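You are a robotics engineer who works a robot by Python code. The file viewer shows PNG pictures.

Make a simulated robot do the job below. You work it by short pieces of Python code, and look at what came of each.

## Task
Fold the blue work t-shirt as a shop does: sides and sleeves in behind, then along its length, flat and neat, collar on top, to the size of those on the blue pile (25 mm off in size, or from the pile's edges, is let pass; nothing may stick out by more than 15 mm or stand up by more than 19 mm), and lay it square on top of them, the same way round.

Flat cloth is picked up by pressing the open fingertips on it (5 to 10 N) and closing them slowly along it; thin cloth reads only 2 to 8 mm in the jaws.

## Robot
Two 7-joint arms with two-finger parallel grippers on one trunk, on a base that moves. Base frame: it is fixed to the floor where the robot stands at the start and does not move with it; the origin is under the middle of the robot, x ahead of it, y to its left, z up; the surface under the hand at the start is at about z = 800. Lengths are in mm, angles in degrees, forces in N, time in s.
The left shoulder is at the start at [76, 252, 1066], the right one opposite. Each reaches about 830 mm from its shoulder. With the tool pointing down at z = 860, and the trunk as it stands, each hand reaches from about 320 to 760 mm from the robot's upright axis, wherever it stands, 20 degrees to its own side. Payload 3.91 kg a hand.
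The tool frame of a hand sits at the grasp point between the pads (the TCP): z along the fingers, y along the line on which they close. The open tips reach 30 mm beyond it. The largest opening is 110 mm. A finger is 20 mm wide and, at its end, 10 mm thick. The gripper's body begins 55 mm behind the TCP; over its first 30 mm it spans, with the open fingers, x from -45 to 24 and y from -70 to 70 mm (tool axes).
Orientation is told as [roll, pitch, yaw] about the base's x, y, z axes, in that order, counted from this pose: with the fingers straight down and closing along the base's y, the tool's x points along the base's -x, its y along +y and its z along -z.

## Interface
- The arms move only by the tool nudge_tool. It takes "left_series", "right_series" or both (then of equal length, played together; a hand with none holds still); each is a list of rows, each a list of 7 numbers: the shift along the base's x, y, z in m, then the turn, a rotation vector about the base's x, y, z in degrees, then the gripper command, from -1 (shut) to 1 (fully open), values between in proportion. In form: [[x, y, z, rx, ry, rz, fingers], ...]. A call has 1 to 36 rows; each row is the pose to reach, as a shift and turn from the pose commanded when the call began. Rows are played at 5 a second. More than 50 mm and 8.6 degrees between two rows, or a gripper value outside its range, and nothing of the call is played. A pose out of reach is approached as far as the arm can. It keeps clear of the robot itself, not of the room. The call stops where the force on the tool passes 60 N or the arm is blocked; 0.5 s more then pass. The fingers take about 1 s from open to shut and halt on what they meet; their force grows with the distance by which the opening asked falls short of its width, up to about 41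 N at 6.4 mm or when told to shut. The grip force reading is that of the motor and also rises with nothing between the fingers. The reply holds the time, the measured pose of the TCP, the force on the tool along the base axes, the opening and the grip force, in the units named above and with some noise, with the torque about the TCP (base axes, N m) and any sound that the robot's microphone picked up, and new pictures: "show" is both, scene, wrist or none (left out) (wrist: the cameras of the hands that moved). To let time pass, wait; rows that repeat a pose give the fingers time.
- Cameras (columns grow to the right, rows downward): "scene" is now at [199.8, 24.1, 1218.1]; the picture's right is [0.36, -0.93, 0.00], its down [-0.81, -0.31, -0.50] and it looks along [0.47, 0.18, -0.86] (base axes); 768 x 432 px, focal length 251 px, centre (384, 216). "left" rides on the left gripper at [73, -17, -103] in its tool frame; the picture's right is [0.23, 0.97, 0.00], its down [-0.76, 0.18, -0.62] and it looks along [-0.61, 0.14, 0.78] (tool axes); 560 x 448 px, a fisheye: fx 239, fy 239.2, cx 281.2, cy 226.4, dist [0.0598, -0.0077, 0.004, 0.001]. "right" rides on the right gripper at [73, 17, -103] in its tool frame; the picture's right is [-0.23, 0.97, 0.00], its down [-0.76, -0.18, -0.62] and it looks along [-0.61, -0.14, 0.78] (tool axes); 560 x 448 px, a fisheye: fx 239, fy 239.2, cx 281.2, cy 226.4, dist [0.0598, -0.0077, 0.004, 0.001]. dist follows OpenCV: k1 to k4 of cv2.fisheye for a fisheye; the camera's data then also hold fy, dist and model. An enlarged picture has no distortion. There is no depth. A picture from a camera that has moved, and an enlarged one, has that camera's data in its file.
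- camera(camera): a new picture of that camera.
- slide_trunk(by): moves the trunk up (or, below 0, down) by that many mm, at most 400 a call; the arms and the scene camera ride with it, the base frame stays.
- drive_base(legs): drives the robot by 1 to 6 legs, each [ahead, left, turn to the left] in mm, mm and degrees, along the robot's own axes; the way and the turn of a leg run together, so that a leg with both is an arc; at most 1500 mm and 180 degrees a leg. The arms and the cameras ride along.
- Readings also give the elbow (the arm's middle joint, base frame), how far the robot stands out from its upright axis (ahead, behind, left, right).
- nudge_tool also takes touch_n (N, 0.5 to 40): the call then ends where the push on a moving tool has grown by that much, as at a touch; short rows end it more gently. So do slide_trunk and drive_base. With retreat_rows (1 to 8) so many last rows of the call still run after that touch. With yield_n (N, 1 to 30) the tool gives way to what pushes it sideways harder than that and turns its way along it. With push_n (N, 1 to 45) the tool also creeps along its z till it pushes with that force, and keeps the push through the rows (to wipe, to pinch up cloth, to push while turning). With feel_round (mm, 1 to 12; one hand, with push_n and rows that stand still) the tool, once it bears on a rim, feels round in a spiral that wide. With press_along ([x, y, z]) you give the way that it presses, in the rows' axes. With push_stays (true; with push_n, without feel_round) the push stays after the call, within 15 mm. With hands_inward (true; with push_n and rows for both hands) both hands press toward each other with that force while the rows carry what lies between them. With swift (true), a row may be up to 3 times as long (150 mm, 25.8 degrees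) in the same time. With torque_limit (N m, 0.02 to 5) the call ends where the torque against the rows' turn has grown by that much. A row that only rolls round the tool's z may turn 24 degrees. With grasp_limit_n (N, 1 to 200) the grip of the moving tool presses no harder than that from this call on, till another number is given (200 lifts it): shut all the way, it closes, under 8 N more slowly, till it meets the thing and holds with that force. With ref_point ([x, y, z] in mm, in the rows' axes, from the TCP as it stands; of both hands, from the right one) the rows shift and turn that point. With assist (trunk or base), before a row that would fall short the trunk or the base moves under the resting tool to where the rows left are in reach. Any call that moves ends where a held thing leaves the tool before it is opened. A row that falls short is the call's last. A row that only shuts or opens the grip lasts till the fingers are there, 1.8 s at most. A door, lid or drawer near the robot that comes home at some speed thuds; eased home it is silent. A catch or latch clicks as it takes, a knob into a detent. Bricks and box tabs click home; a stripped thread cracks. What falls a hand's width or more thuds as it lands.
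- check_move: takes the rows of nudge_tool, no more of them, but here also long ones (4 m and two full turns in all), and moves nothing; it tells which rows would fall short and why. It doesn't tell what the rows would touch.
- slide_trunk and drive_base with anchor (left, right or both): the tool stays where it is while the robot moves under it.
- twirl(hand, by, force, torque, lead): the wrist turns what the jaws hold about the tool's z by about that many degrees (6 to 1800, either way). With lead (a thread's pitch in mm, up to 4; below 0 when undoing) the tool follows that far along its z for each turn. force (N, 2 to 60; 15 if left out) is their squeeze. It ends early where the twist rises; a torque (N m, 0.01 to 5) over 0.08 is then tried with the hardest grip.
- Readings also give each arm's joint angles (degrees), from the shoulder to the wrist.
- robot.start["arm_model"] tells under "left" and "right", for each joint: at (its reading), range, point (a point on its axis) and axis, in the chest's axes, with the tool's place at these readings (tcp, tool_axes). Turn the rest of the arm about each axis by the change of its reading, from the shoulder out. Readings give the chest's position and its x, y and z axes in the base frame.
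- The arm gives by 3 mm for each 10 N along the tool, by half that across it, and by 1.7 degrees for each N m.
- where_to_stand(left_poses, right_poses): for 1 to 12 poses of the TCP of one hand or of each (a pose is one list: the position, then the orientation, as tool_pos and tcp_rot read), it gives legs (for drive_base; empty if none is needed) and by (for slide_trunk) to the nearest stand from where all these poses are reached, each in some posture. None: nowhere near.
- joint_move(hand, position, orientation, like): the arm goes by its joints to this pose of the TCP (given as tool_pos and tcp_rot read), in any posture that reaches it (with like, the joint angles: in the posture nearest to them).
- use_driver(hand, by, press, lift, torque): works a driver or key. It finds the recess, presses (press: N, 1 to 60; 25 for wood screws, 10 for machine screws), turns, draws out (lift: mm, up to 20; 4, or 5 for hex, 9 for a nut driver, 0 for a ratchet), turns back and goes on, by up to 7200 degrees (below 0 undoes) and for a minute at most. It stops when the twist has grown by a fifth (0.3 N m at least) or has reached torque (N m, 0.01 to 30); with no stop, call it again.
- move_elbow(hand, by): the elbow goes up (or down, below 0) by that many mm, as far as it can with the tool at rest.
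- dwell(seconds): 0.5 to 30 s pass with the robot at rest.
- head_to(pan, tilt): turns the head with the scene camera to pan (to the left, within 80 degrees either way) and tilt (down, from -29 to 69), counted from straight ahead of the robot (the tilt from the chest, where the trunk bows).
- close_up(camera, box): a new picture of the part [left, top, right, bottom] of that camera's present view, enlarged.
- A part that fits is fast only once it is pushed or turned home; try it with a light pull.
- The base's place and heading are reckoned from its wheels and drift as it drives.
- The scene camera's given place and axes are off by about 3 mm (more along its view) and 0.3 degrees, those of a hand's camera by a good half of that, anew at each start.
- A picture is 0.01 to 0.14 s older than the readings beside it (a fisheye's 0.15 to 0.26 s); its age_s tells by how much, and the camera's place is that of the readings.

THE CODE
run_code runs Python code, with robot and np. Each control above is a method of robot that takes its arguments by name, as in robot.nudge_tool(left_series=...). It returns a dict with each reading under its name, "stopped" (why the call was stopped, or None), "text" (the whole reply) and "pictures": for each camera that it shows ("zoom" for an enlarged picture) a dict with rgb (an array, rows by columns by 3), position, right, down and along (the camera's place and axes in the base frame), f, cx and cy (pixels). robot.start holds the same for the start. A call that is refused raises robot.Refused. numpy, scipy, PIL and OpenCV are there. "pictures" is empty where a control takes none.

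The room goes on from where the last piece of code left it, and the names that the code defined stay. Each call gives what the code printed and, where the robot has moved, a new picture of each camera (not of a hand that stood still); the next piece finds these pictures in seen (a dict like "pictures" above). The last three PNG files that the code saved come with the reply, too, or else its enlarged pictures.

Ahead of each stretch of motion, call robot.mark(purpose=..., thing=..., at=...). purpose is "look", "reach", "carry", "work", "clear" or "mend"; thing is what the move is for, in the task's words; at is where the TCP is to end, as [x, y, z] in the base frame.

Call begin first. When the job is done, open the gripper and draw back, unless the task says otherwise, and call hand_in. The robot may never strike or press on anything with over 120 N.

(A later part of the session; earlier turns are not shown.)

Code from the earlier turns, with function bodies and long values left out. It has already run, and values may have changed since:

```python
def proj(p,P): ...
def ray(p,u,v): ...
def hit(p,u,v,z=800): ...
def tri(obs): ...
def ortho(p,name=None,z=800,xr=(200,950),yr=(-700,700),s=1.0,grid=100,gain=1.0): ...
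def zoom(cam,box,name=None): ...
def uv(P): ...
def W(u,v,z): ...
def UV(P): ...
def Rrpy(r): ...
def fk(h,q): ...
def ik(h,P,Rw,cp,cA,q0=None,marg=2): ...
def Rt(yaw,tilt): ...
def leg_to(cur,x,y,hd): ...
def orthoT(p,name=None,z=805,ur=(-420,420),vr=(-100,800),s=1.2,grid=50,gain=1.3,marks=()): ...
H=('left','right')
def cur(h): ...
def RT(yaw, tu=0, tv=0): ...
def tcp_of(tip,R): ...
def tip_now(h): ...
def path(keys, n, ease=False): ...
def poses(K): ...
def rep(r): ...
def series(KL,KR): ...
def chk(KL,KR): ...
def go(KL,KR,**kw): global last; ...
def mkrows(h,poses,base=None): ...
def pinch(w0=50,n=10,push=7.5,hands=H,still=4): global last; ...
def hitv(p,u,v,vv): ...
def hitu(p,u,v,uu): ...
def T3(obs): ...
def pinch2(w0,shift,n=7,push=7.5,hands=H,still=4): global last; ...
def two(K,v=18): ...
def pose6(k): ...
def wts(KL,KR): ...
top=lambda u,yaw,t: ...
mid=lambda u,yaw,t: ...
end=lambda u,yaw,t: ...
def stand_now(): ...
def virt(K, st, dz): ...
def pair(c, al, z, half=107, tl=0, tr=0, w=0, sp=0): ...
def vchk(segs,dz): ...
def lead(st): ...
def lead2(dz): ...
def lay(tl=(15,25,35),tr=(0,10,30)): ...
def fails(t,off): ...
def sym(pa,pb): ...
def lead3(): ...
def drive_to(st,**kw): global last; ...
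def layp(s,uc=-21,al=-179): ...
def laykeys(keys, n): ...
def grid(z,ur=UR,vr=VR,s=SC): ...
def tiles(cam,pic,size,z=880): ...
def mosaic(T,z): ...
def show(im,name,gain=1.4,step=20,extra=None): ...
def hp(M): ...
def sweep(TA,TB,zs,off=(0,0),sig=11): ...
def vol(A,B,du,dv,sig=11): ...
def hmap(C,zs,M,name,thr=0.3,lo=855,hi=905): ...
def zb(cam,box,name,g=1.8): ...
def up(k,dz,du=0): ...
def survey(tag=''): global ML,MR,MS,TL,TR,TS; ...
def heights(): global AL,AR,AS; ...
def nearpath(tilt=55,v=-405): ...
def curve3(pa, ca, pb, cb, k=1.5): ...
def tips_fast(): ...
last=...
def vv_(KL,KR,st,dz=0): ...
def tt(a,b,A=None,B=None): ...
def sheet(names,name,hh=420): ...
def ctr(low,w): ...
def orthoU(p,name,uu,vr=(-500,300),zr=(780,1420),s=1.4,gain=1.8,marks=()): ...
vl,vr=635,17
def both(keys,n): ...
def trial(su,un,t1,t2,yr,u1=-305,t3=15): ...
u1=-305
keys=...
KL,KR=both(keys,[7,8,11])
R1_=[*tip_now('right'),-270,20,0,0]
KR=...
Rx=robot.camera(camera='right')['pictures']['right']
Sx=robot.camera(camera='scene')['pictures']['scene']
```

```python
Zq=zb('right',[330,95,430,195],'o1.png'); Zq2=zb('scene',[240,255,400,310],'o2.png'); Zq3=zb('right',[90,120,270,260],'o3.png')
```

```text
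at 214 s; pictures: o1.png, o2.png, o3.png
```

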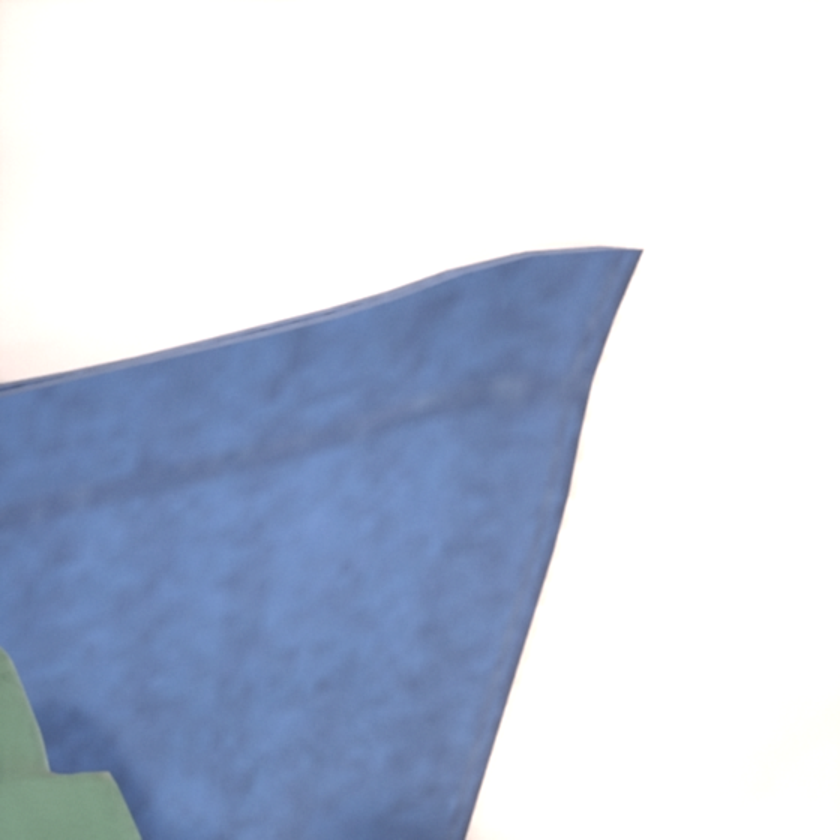

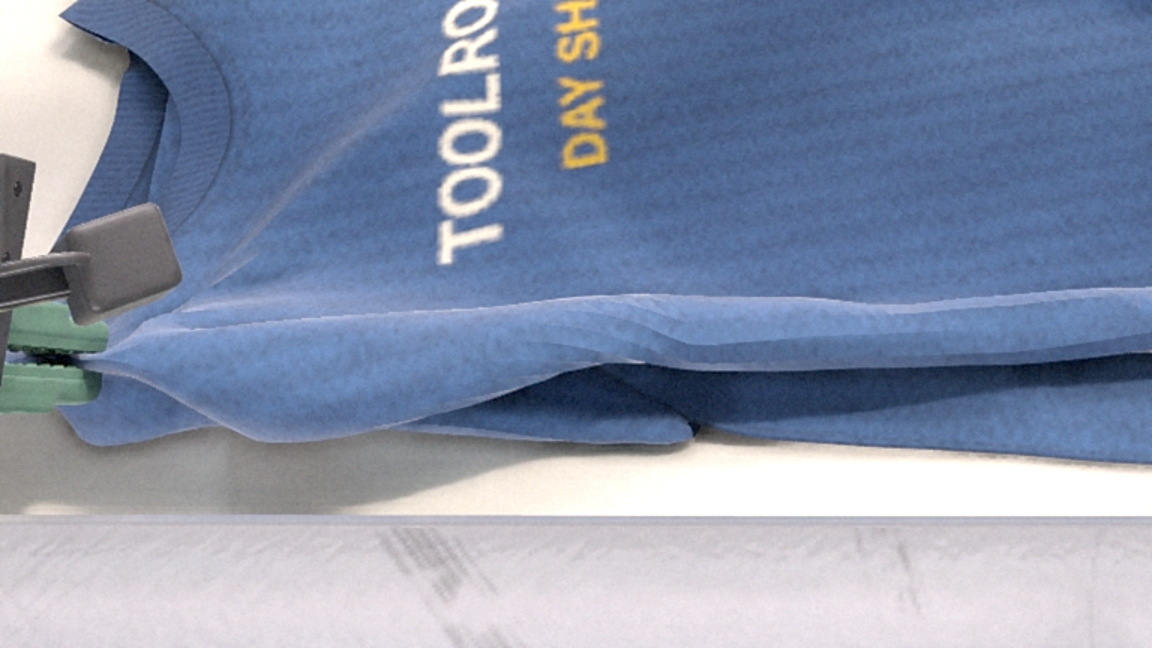

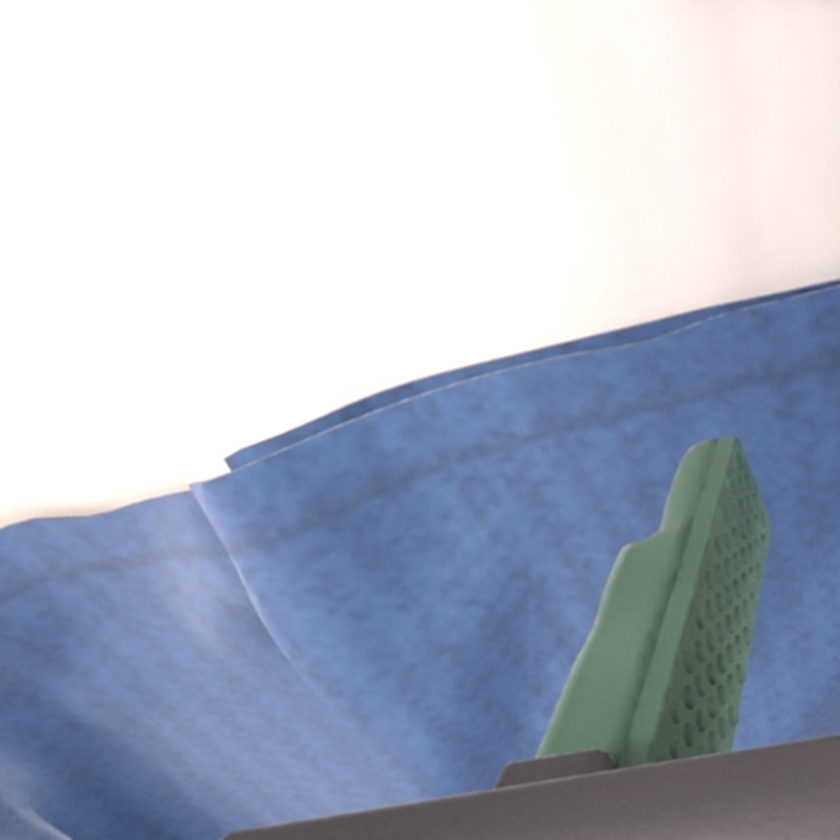

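```python
def pinch3(w0,w1=8,n=7,push=7.5,hands=H,still=3):
    global last
    ws=[w0]*still+list(np.linspace(w0,w1,n+1)[1:])
    rows=[[0,0,0,0,0,0,float(w/55-1)] for w in ws]
    r=robot.nudge_tool(**{h+'_series':rows for h in hands},push_n=push,show='none'); last=r; rep(r); return r
def shut(hands=H,n=2):
    global last
    r=robot.nudge_tool(**{h+'_series':[[0,0,0,0,0,0,-1]]*n for h in hands},show='wrist'); last=r; rep(r); return r
R1_=[*tip_now('right'),-259,0,0,42]
KR=path([R1_,[-193,60,812,-259,0,0,42],[-193,60,801.5,-259,0,0,42]],[2,2])
r=go(None,KR,show='none')
r=pinch3(42,hands=['right'])
r=shut(['right'])
Zq=zb('right',[200,110,360,250],'o1.png')
```

```text
stopped None t 215.8
left tip [-289.1  635.4  834.3] rot [-19.9, 0.3, 80.9] F(uvz) [ 1.2  1.  -0.5] w 4.4 g 26.3 q [86.4, 69.5, -122.6, 127.7, -146.6, 54.3, -8.8]
right tip [-193.2   59.7  801.8] rot [0.0, 0.0, 92.3] F(uvz) [0.2 0.  1.2] w 41.1 g 0.0 q [72.6, 45.1, -94.6, 94.6, -111.2, 69.2, 133.0]
stopped None t 219.4
left tip [-289.6  635.6  834.4] rot [-19.9, 0.3, 80.9] F(uvz) [ 0.9  1.4 -0.6] w 4.4 g 26.1 q [86.4, 69.5, -122.6, 127.7, -146.6, 54.3, -8.9]
right tip [-192.3   60.3  800.8] rot [0.2, 0.2, 92.0] F(uvz) [-1.4 -0.4  6.9] w 7.8 g 3.1 q [72.5, 44.7, -94.5, 94.0, -111.2, 69.5, 133.2]
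stopped None t 220.2
left tip [-289.3  635.7  834.5] rot [-19.9, 0.3, 80.9] F(uvz) [ 1.   1.3 -0.6] w 4.4 g 27.1 q [86.4, 69.5, -122.6, 127.7, -146.6, 54.3, -8.9]
right tip [-192.1   60.3  800.8] rot [0.0, 0.2, 91.9] F(uvz) [-0.   0.7  6.3] w 4.0 g 34.1 q [72.5, 44.8, -94.5, 94.2, -111.4, 69.3, 133.3]
at 220 s; pictures: scene, right, o1.png
```

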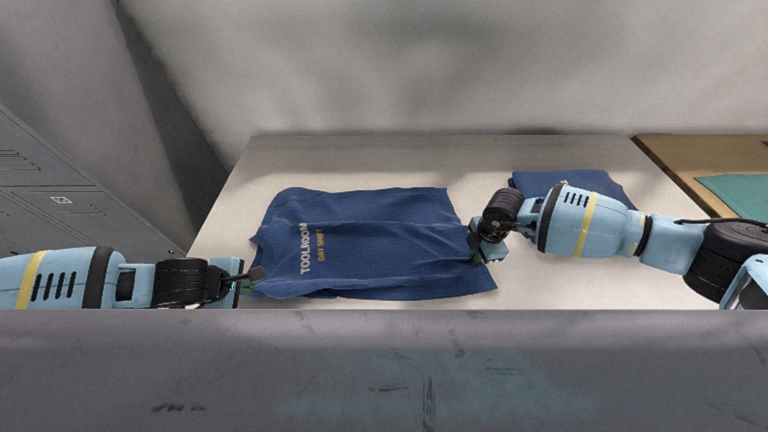

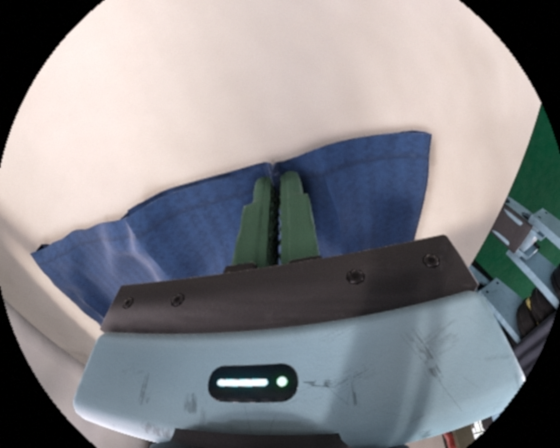

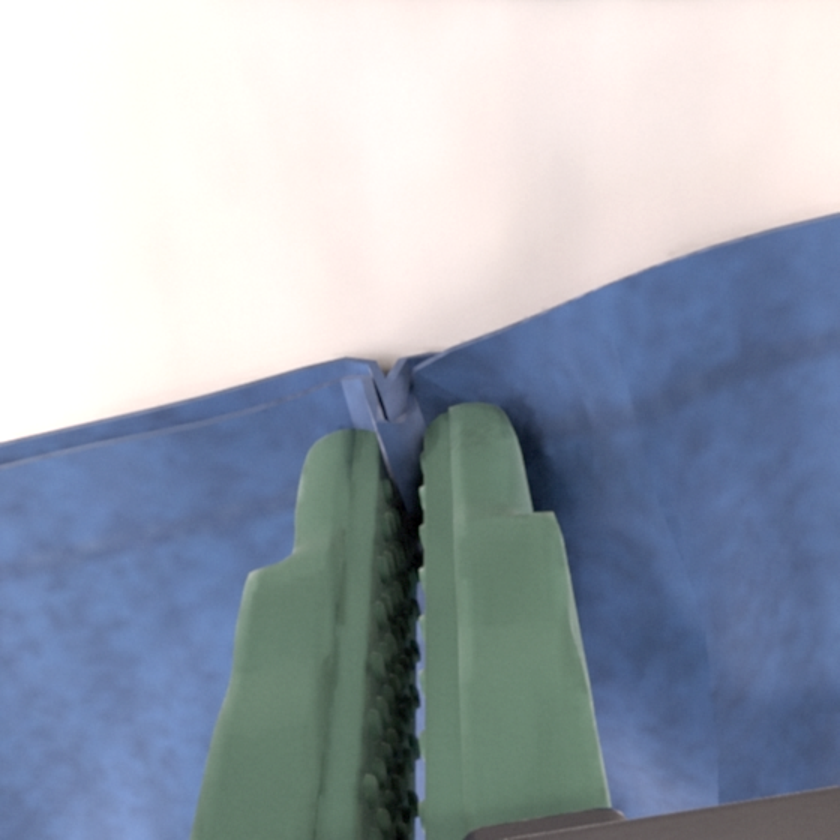

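```python
keys=[[*tip_now('left'),90,20,0,0,*tip_now('right'),-259,0,0,0],
      [-240,640,920,90,8,0,0, -192,50,915,-265,0,0,0],
      [-200,643,1100,90,0,0,0, -195,36,1102,-270,0,0,0],
      [-200,644,1335,90,0,0,0, -200,35,1338,-270,0,0,0]]
KL,KR=both(keys,[4,5,6]); t=chk(KL,KR)
if 'every row' in t:
    robot.mark(purpose='work',thing='blue work t-shirt (first side and sleeve in behind)',at=[float(x) for x in W(-200,35,1368)])
    r=go(KL,KR,show='both')
    Sh=robot.camera(camera='scene')['pictures']['scene']
    orthoU(Sh,'o1.png',-200,vr=(-40,760),marks=[tip_now('left'),tip_now('right')])
    Zq=zb('scene',[40,0,400,250],'o2.png')
```

```text
every row is in reach
stopped None t 223.7
left tip [-200.   644.  1334.4] rot [-0.1, -0.3, 81.1] F(uvz) [ 0.9  0.7 -1.9] w 4.4 g 26.6 q [146.6, 47.2, -109.4, 83.8, -60.1, 110.5, -53.6]
right tip [-201.1   34.9 1334.4] rot [0.0, 0.0, 81.0] F(uvz) [-0.4  0.5 -0.7] w 3.9 g 34.2 q [145.7, 42.8, -107.2, 86.2, -56.8, 108.2, 133.7]
at 225 s; pictures: scene, right, left, o1.png, o2.png
```

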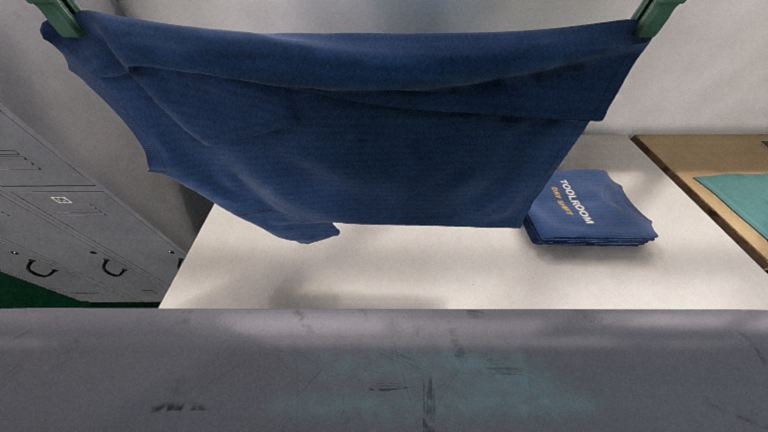

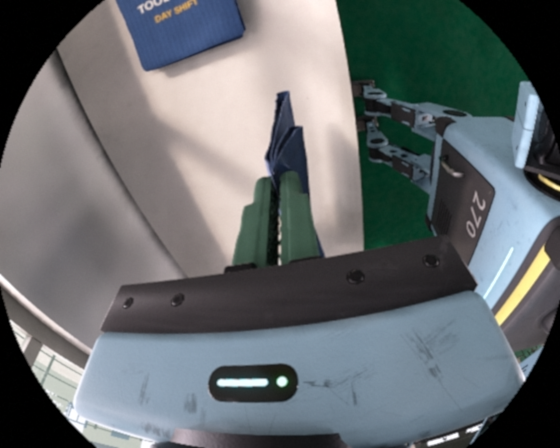

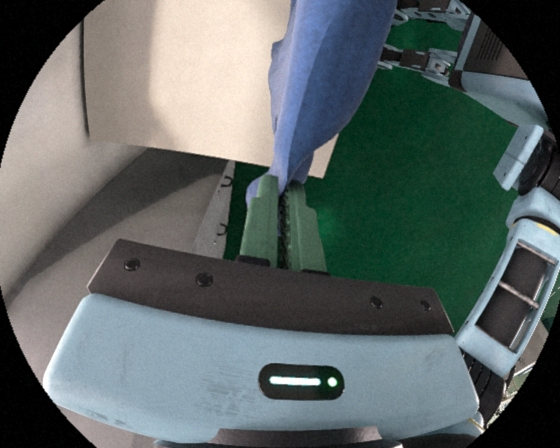

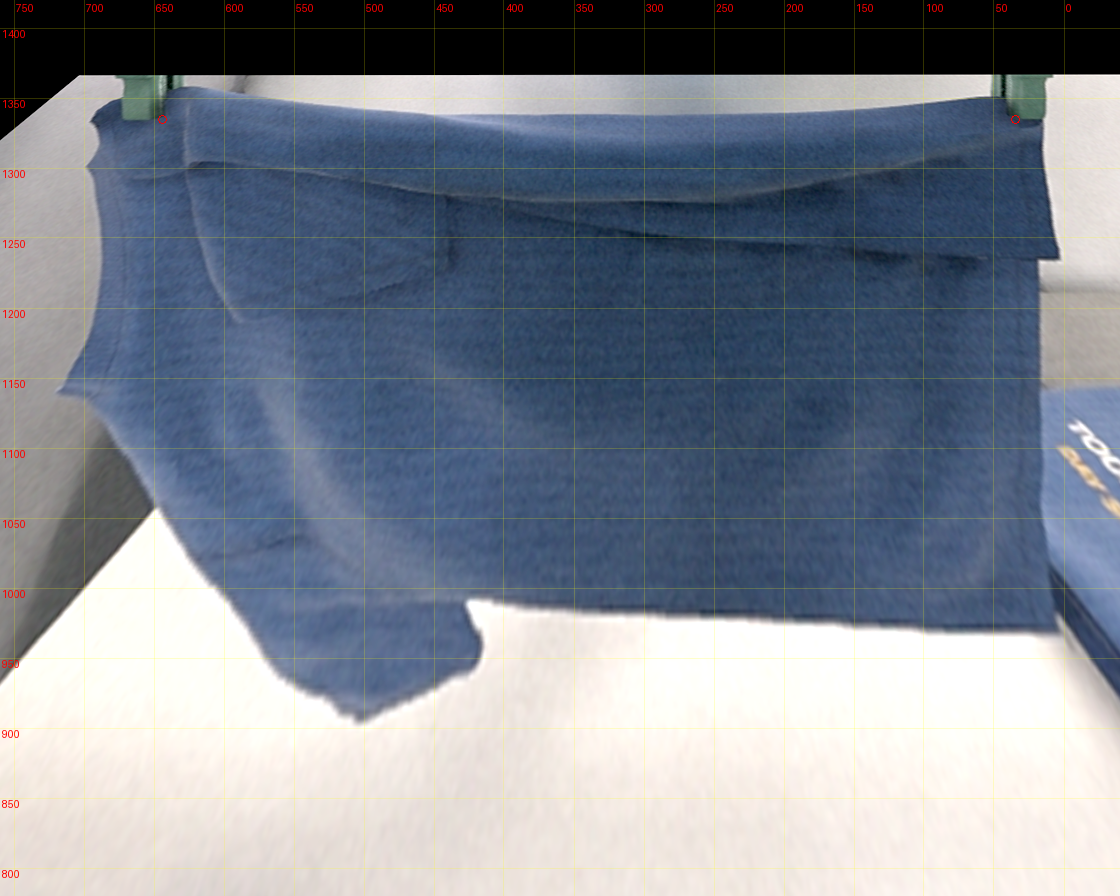

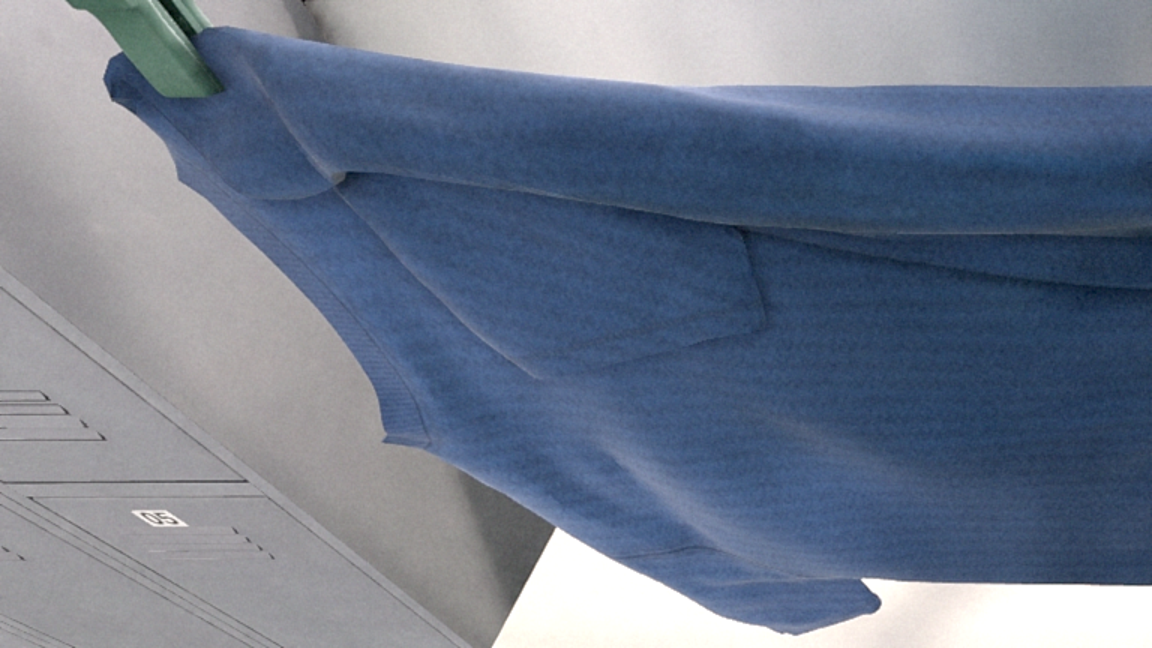

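```python
Zq=zb('scene',[30,0,160,110],'o1.png',g=2.2); Zq2=zb('left',[225,90,365,230],'o2.png'); Zq3=zb('right',[230,70,350,190],'o3.png')
```

```text
at 226 s; pictures: o1.png, o2.png, o3.png
```

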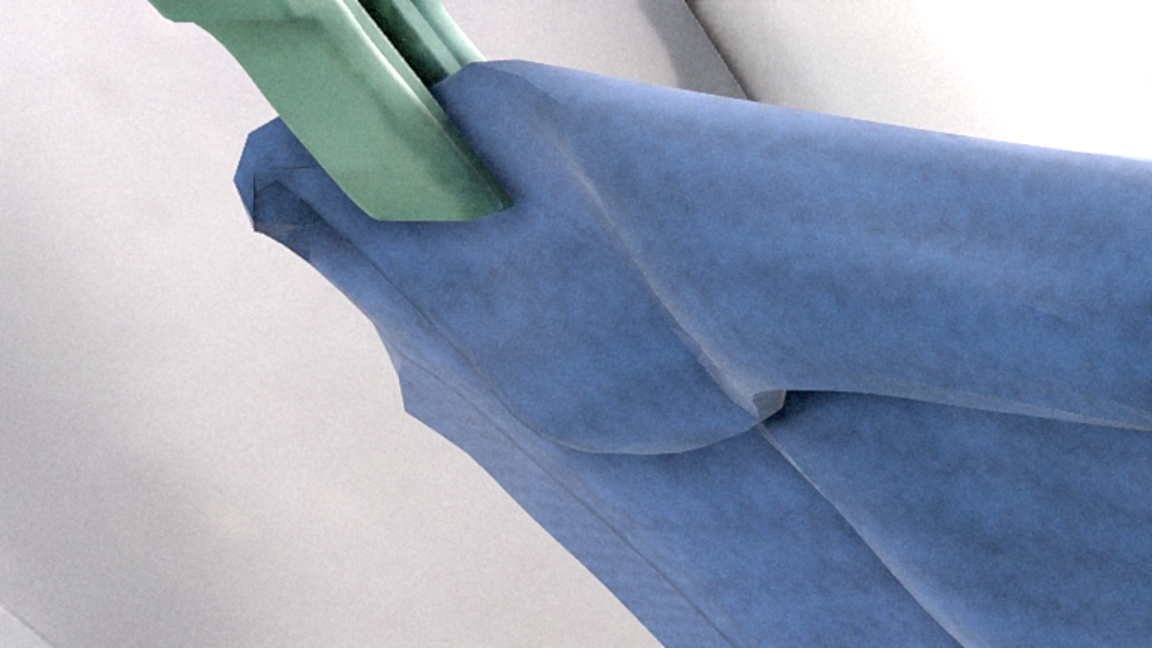

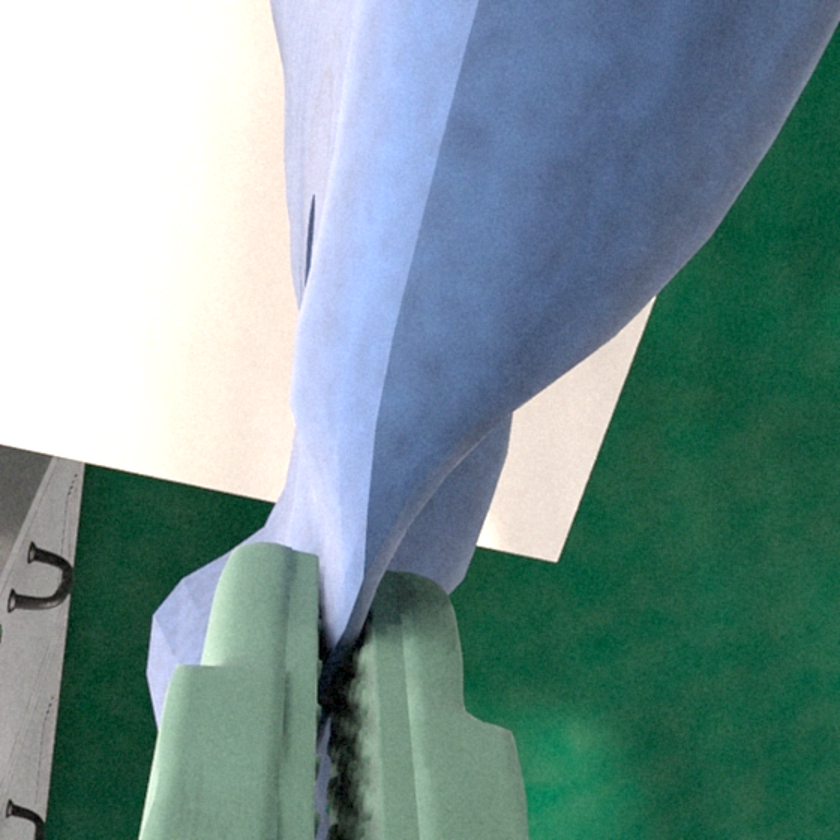

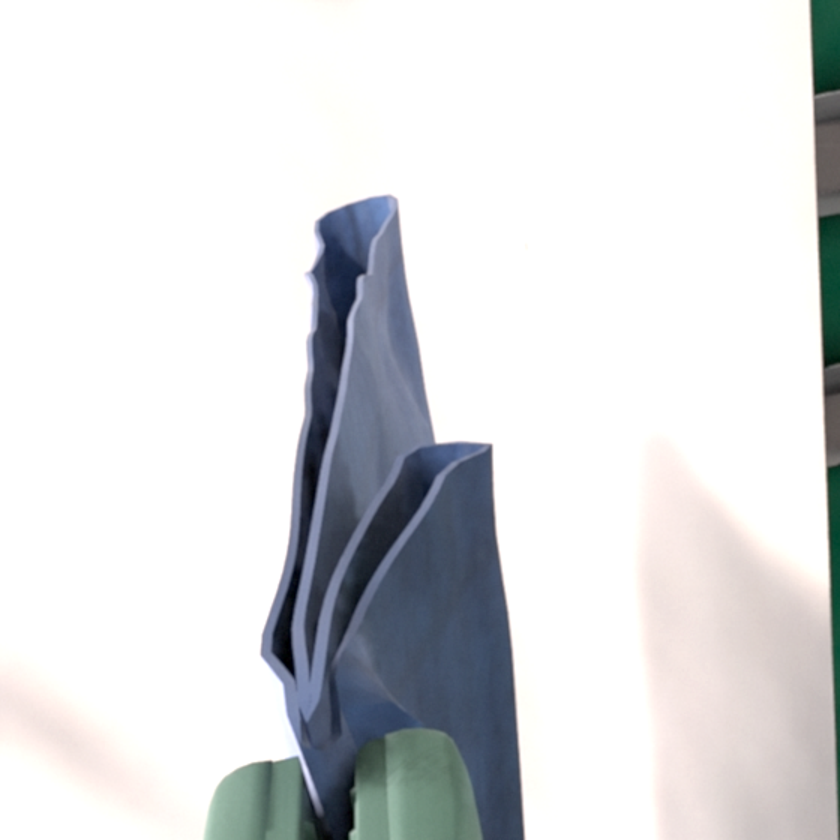

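```python
vl,vr=646,34
def kk(u,h,t,wl=0,wr=0,dl=0,dr=0,vl_=None): return [u+dl,vl if vl_ is None else vl_,800+h,90,t,0,wl, u+dr,vr,803+h,-270,t,0,wr]
keys=[[*tip_now('left'),90,0,0,0,*(tip_now('right')+[0,0,3]),-270,0,0,0],
      kk(-265,508,0),kk(-170,440,3),kk(-77,364,8),kk(52,255,16)]
KL,KR=both(keys,[3,4,4,6]); t=chk(KL,KR)
if 'every row' in t:
    robot.mark(purpose='work',thing='blue work t-shirt (second side and sleeve in behind)',at=[float(x) for x in tcp_of([52,vr,1055],RT(-270,16,0))])
    r=go(KL,KR,show='both')
    Sx=robot.camera(camera='scene')['pictures']['scene']
    orthoT(Sx,'o1.png',z=803,ur=(-330,200),vr=(-60,780),s=1.3)
    Zq=zb('scene',[190,90,560,300],'o2.png')
```

```text
every row is in reach
stopped None t 230.3
left tip [  52.6  645.5 1055. ] rot [-15.9, 0.1, 80.7] F(uvz) [ 0.9  0.2 -1.2] w 4.4 g 25.9 q [107.6, 28.3, -112.0, 46.3, -76.1, 67.8, -74.1]
right tip [  52.4   33.7 1057.5] rot [-15.8, -0.2, 81.0] F(uvz) [-0.4  0.6 -0.2] w 3.9 g 33.8 q [108.3, 25.5, -111.6, 50.4, -78.1, 68.1, 113.8]
at 232 s; pictures: scene, right, left, o1.png, o2.png
```

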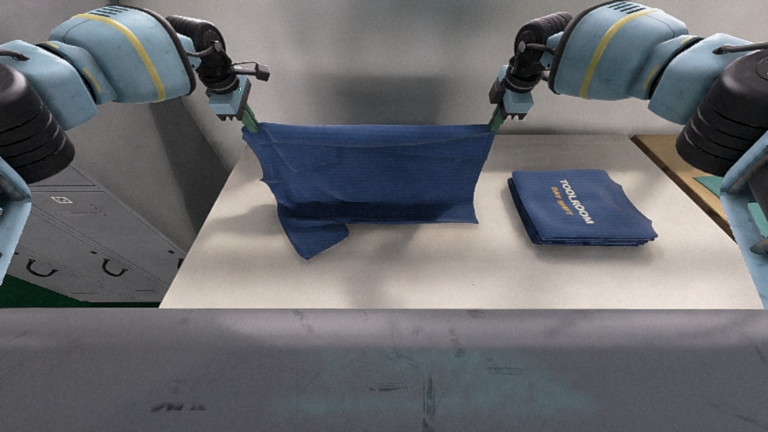

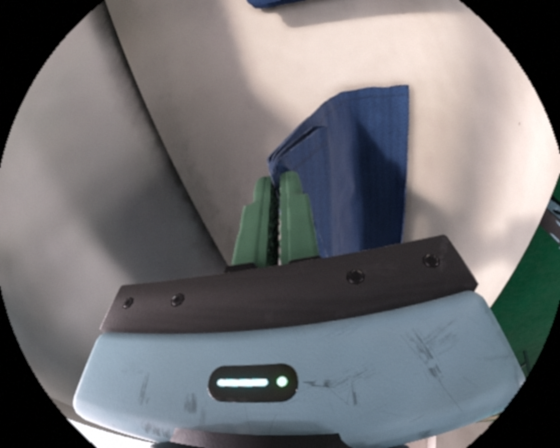

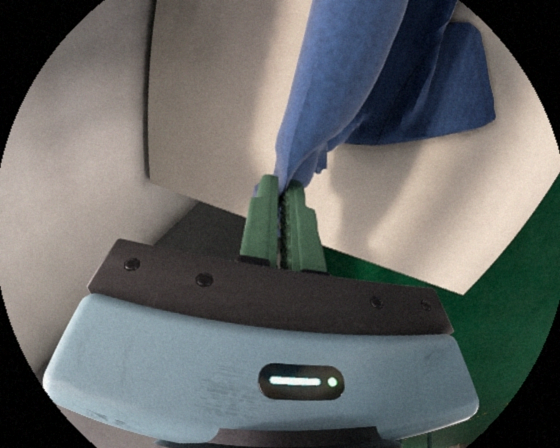

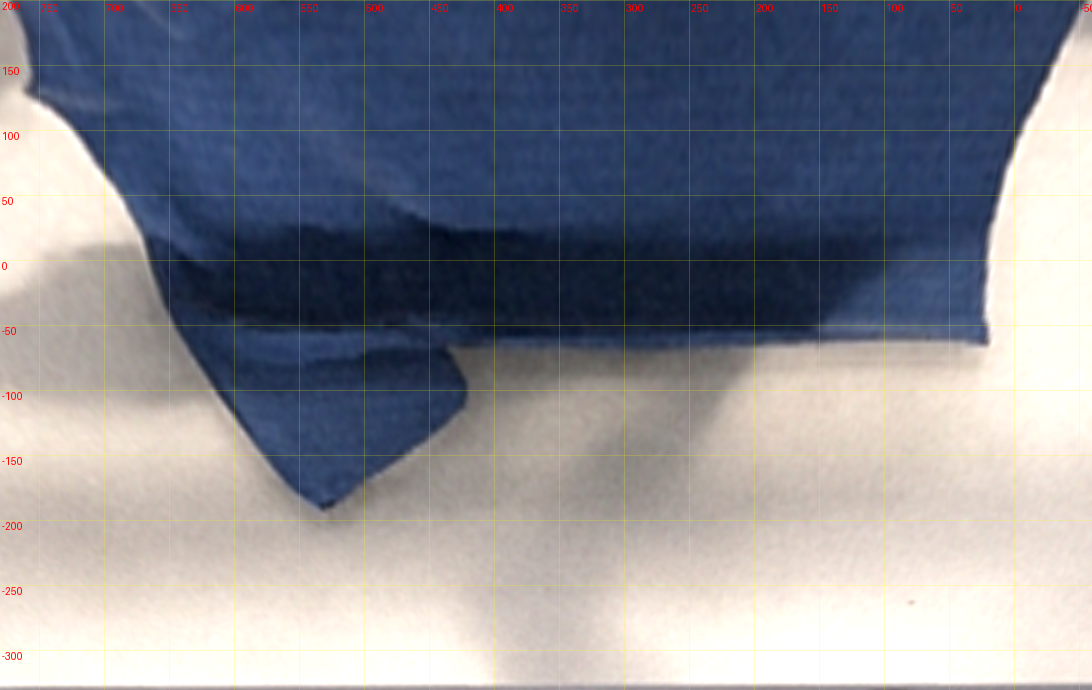

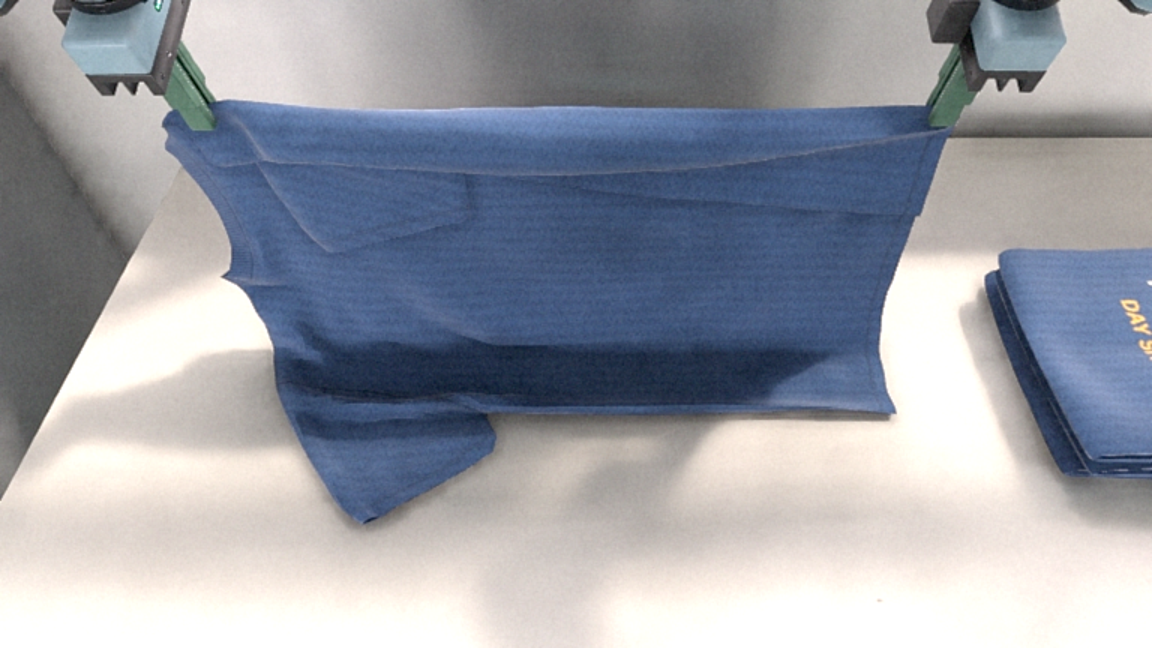

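```python
keys=[kk(52,255,16),kk(-10,185,12),kk(-70,105,10),kk(-150,45,8),kk(-188,16,6)]
KL,KR=both(keys,[3,3,4,3]); t=chk(KL,KR)
if 'every row' in t:
    r=go(KL,KR,show='both')
    Sx=robot.camera(camera='scene')['pictures']['scene']
    orthoT(Sx,'o1.png',z=812,ur=(-330,200),vr=(-60,780),s=1.3)
    Zq=zb('scene',[220,190,400,300],'o2.png'); Zq2=zb('left',[200,90,380,250],'o3.png')
```

```text
every row is in reach
stopped None t 235.5
left tip [-188.8  646.   816.2] rot [-6.1, -0.1, 80.9] F(uvz) [ 1.5  0.6 -0.5] w 4.4 g 26.0 q [93.2, 52.7, -122.5, 98.2, -106.1, 50.5, -36.9]
right tip [-187.7   33.9  820.3] rot [-6.2, 0.0, 81.0] F(uvz) [0.  0.  0.1] w 3.9 g 34.0 q [93.2, 46.9, -121.9, 100.7, -108.5, 52.8, 152.5]
at 236 s; pictures: scene, right, left, o1.png, o2.png, o3.png
```

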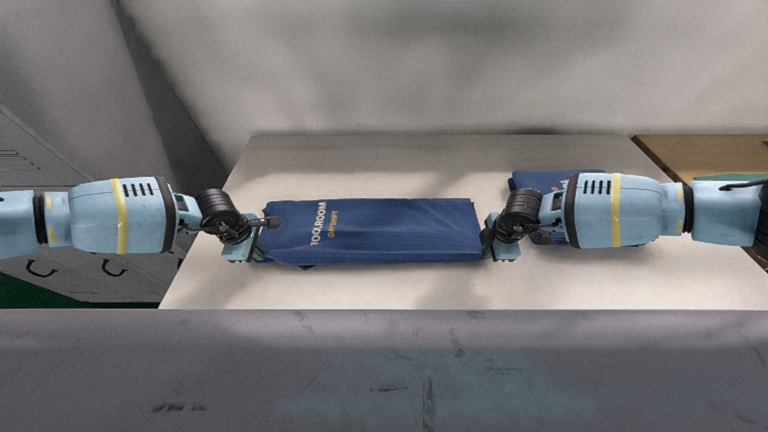

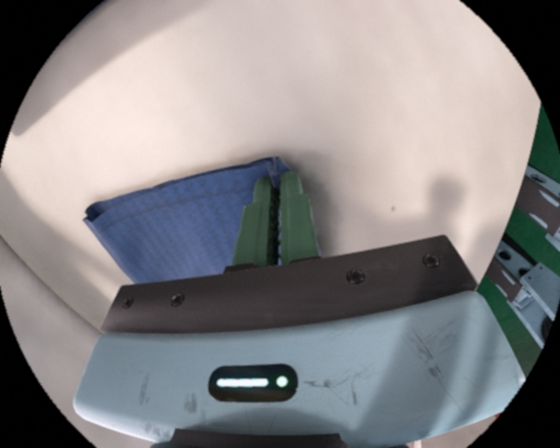

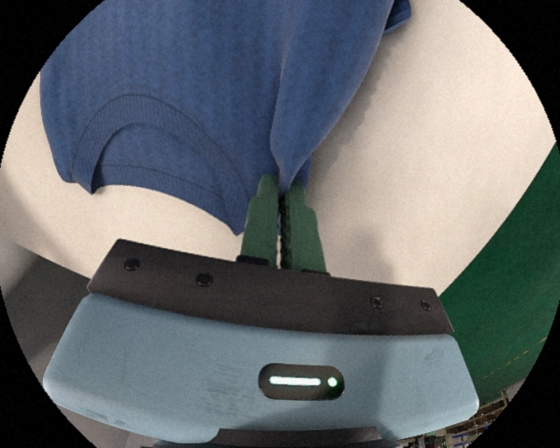

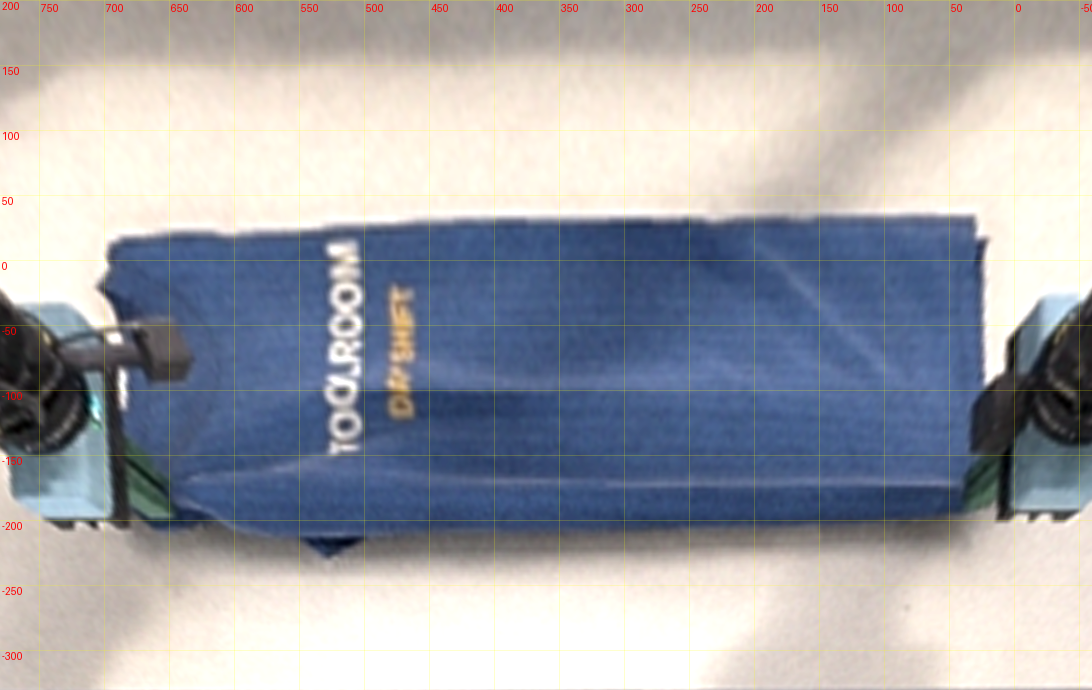

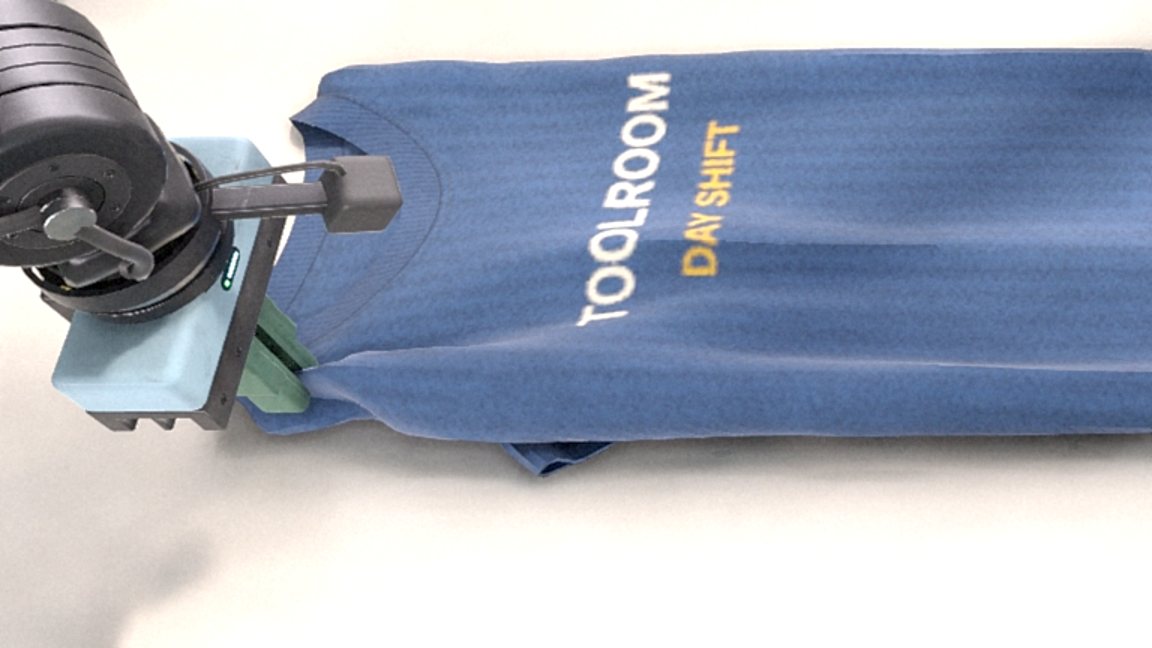

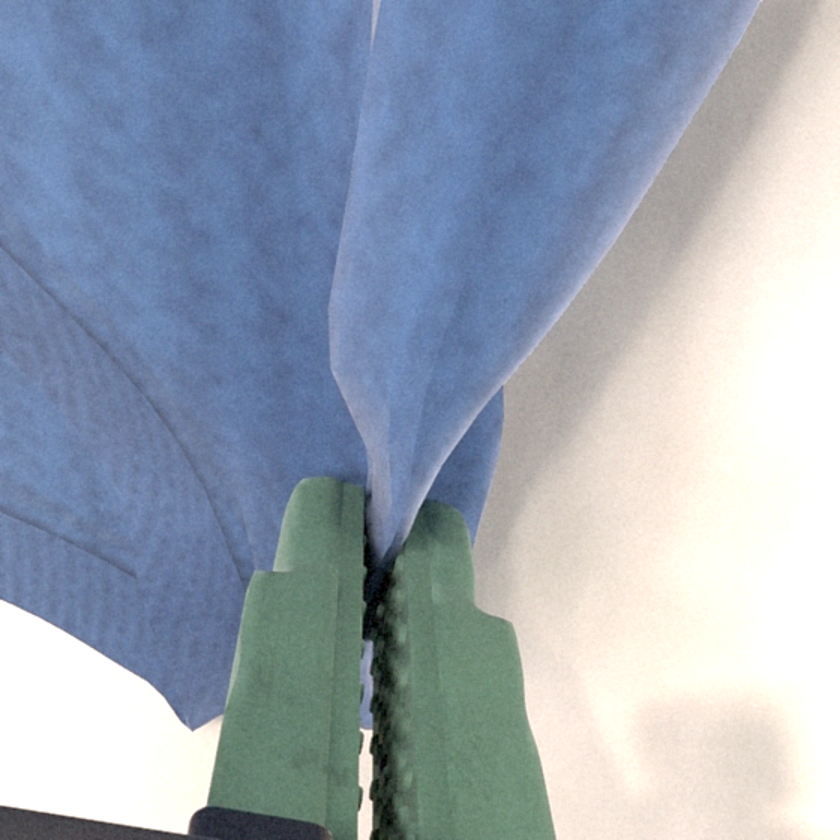

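```python
robot.mark(purpose='mend',thing='blue work t-shirt (free the caught sleeve edge)',at=[float(x) for x in W(-188,671,841)])
L1=[*tip_now('left'),90,6,0,0]
KL=path([L1,[-188,644,812,90,3,0,0],[-188,644,812,90,3,0,20]],[1,2])
r=go(KL,None,show='wrist')
Zq=zb('scene',[235,215,315,275],'o2.png'); Zq2=zb('left',[215,130,345,260],'o3.png')
```

```text
stopped None t 236.8
left tip [-188.   644.5  811.9] rot [-3.2, 0.0, 80.6] F(uvz) [ 1.   1.1 -0.6] w 19.6 g 0.0 q [92.6, 50.9, -122.0, 95.1, -101.4, 52.0, -40.8]
right tip [-187.8   33.9  820.4] rot [-6.2, 0.0, 81.0] F(uvz) [-0.3  0.1  0.2] w 3.9 g 33.9 q [93.2, 46.9, -121.9, 100.7, -108.5, 52.8, 152.5]
at 237 s; pictures: scene, left, o2.png, o3.png
```

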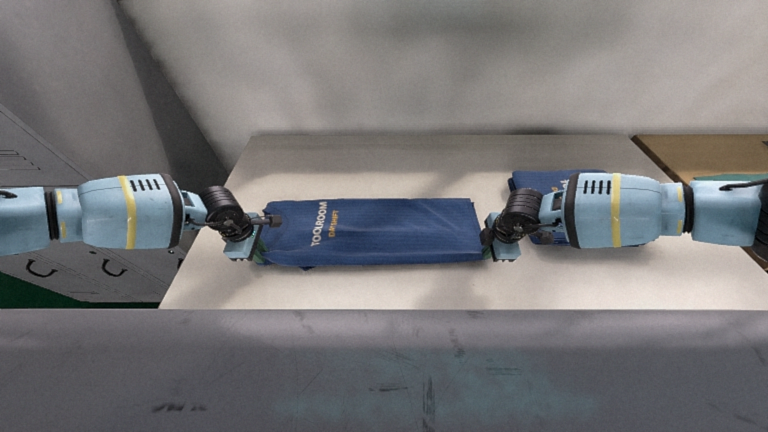

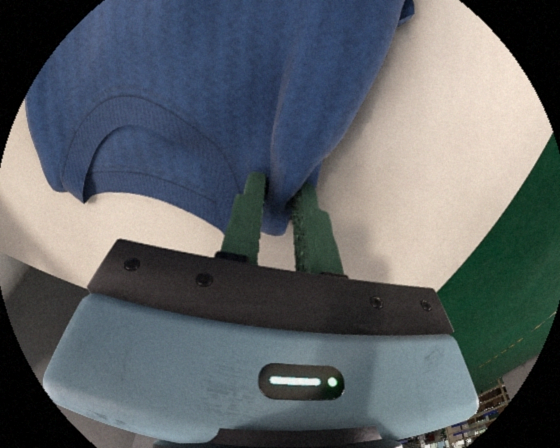

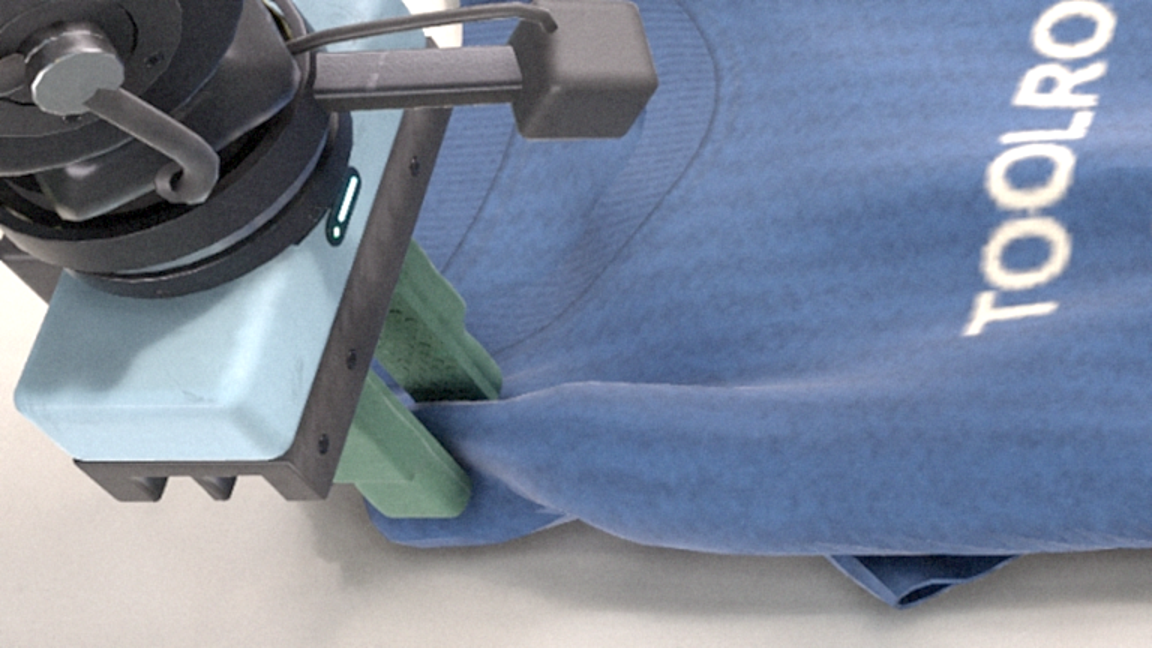

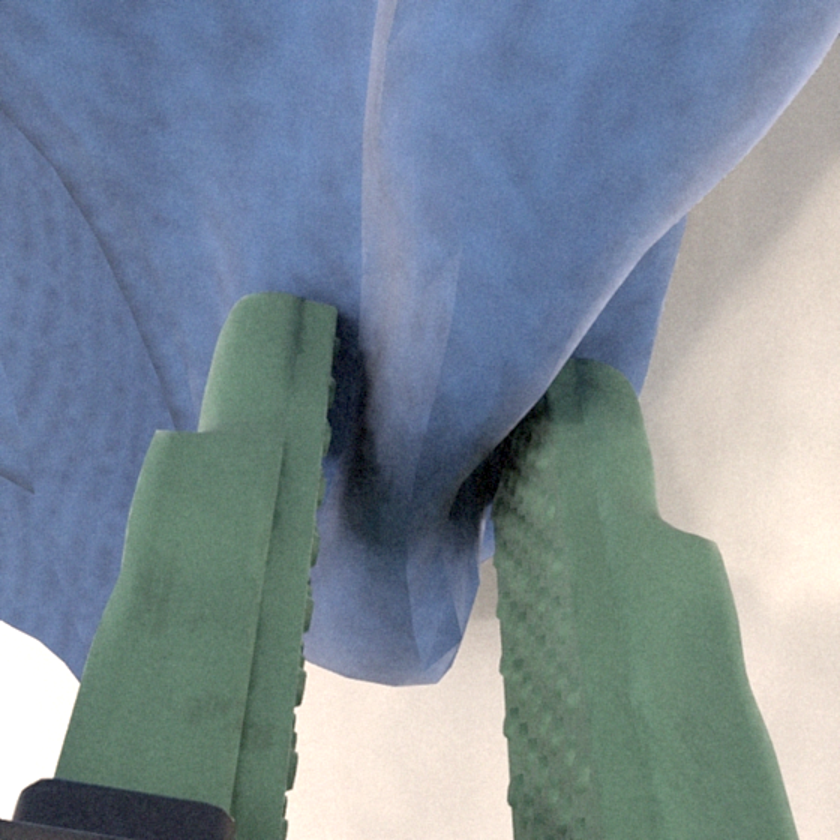

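```python
for px in ((425,680),(410,520),(385,300),(310,660)):
    print(px,[UV(hit(Zq2,px[0]/1.5,px[1]/1.5,z))[:2] for z in (808,815,822,830)])
for px in ((440,402),(495,398),(570,380),(385,540),(470,548)):
    print('s',px,[UV(hit(Zq,px[0]/1.5,px[1]/1.5,z))[:2] for z in (808,815,822,830)])
P_,R_=cur('left')
for o in ([10,-9.8,-30],[10,9.8,-30],[10,19.8,-30],[-10,19.8,-30],[10,-19.8,-30]):
    X=P_+R_.apply(o); print(o,UV(X),proj(Zq,X)*1.5,proj(Zq2,X)*1.5)
```

```text
(425, 680) [array([-197.7,  686.7]), array([-196.8,  680.9]), array([-195.9,  675. ]), array([-194.8,  668.4])]
(410, 520) [array([-190.7,  663.8]), array([-190.2,  659.1]), array([-189.6,  654.4]), array([-188.9,  649.1])]
(385, 300) [array([-182.3,  637.8]), array([-182.2,  634.5]), array([-182.1,  631.1]), array([-181.9,  627.3])]
(310, 660) [array([-183.2,  687.3]), array([-183. ,  681.5]), array([-182.8,  675.6]), array([-182.6,  668.9])]
s (440, 402) [array([-172.5,  657.8]), array([-176.5,  653.9]), array([-180.5,  650. ]), array([-185.1,  645.6])]
s (495, 398) [array([-171.3,  643.7]), array([-175.3,  640. ]), array([-179.3,  636.3]), array([-183.8,  632. ])]
s (570, 380) [array([-165.8,  625.5]), array([-169.8,  622. ]), array([-173.9,  618.4]), array([-178.5,  614.4])]
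s (385, 540) [array([-212.4,  659.7]), array([-216. ,  655.8]), array([-219.5,  651.8]), array([-223.6,  647.4])]
s (470, 548) [array([-214.6,  637.5]), array([-218.1,  633.8]), array([-221.6,  630.1]), array([-225.6,  625.9])]
[10, -9.8, -30] [-178.2  654.5  812.5] [439.6 412.7] [312.6 448.6]
[10, 9.8, -30] [-197.8  654.6  811.4] [417.7 482.1] [488.7 483.5]
[10, 19.8, -30] [-207.8  654.6  810.8] [406.3 518.3] [576.2 500.9]
[-10, 19.8, -30] [-207.9  634.6  810.8] [484.9 519. ] [633.  341.6]
[10, -19.8, -30] [-168.2  654.4  813.1] [450.6 378.1] [220.3 430.3]
at 237 s; pictures: none, as the robot has not moved
```

```python
L1=[*tip_now('left'),90,3,0,20]
KL=path([L1,[-191,662.5,811,90,2,0,20],[-191,662.5,808,90,2,0,20],[-191,662.5,808,90,2,0,0]],[2,1,2])
KL=np.vstack([KL,KL[-1:]])
r=go(KL,None,show='wrist')
Zq=zb('scene',[235,215,315,275],'o2.png'); Zq2=zb('left',[215,130,345,260],'o3.png')
```

```text
stopped None t 238.9
left tip [-190.4  662.3  807.5] rot [-1.9, 0.0, 80.9] F(uvz) [ 1.3  0.9 -0.9] w 4.2 g 41.5 q [92.0, 52.2, -121.8, 93.1, -99.0, 52.1, -44.7]
right tip [-187.7   33.9  820.3] rot [-6.2, 0.0, 81.0] F(uvz) [-0.1 -0.   0.4] w 3.9 g 33.9 q [93.2, 46.9, -121.9, 100.7, -108.5, 52.8, 152.5]
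at 239 s; pictures: scene, left, o2.png, o3.png
```

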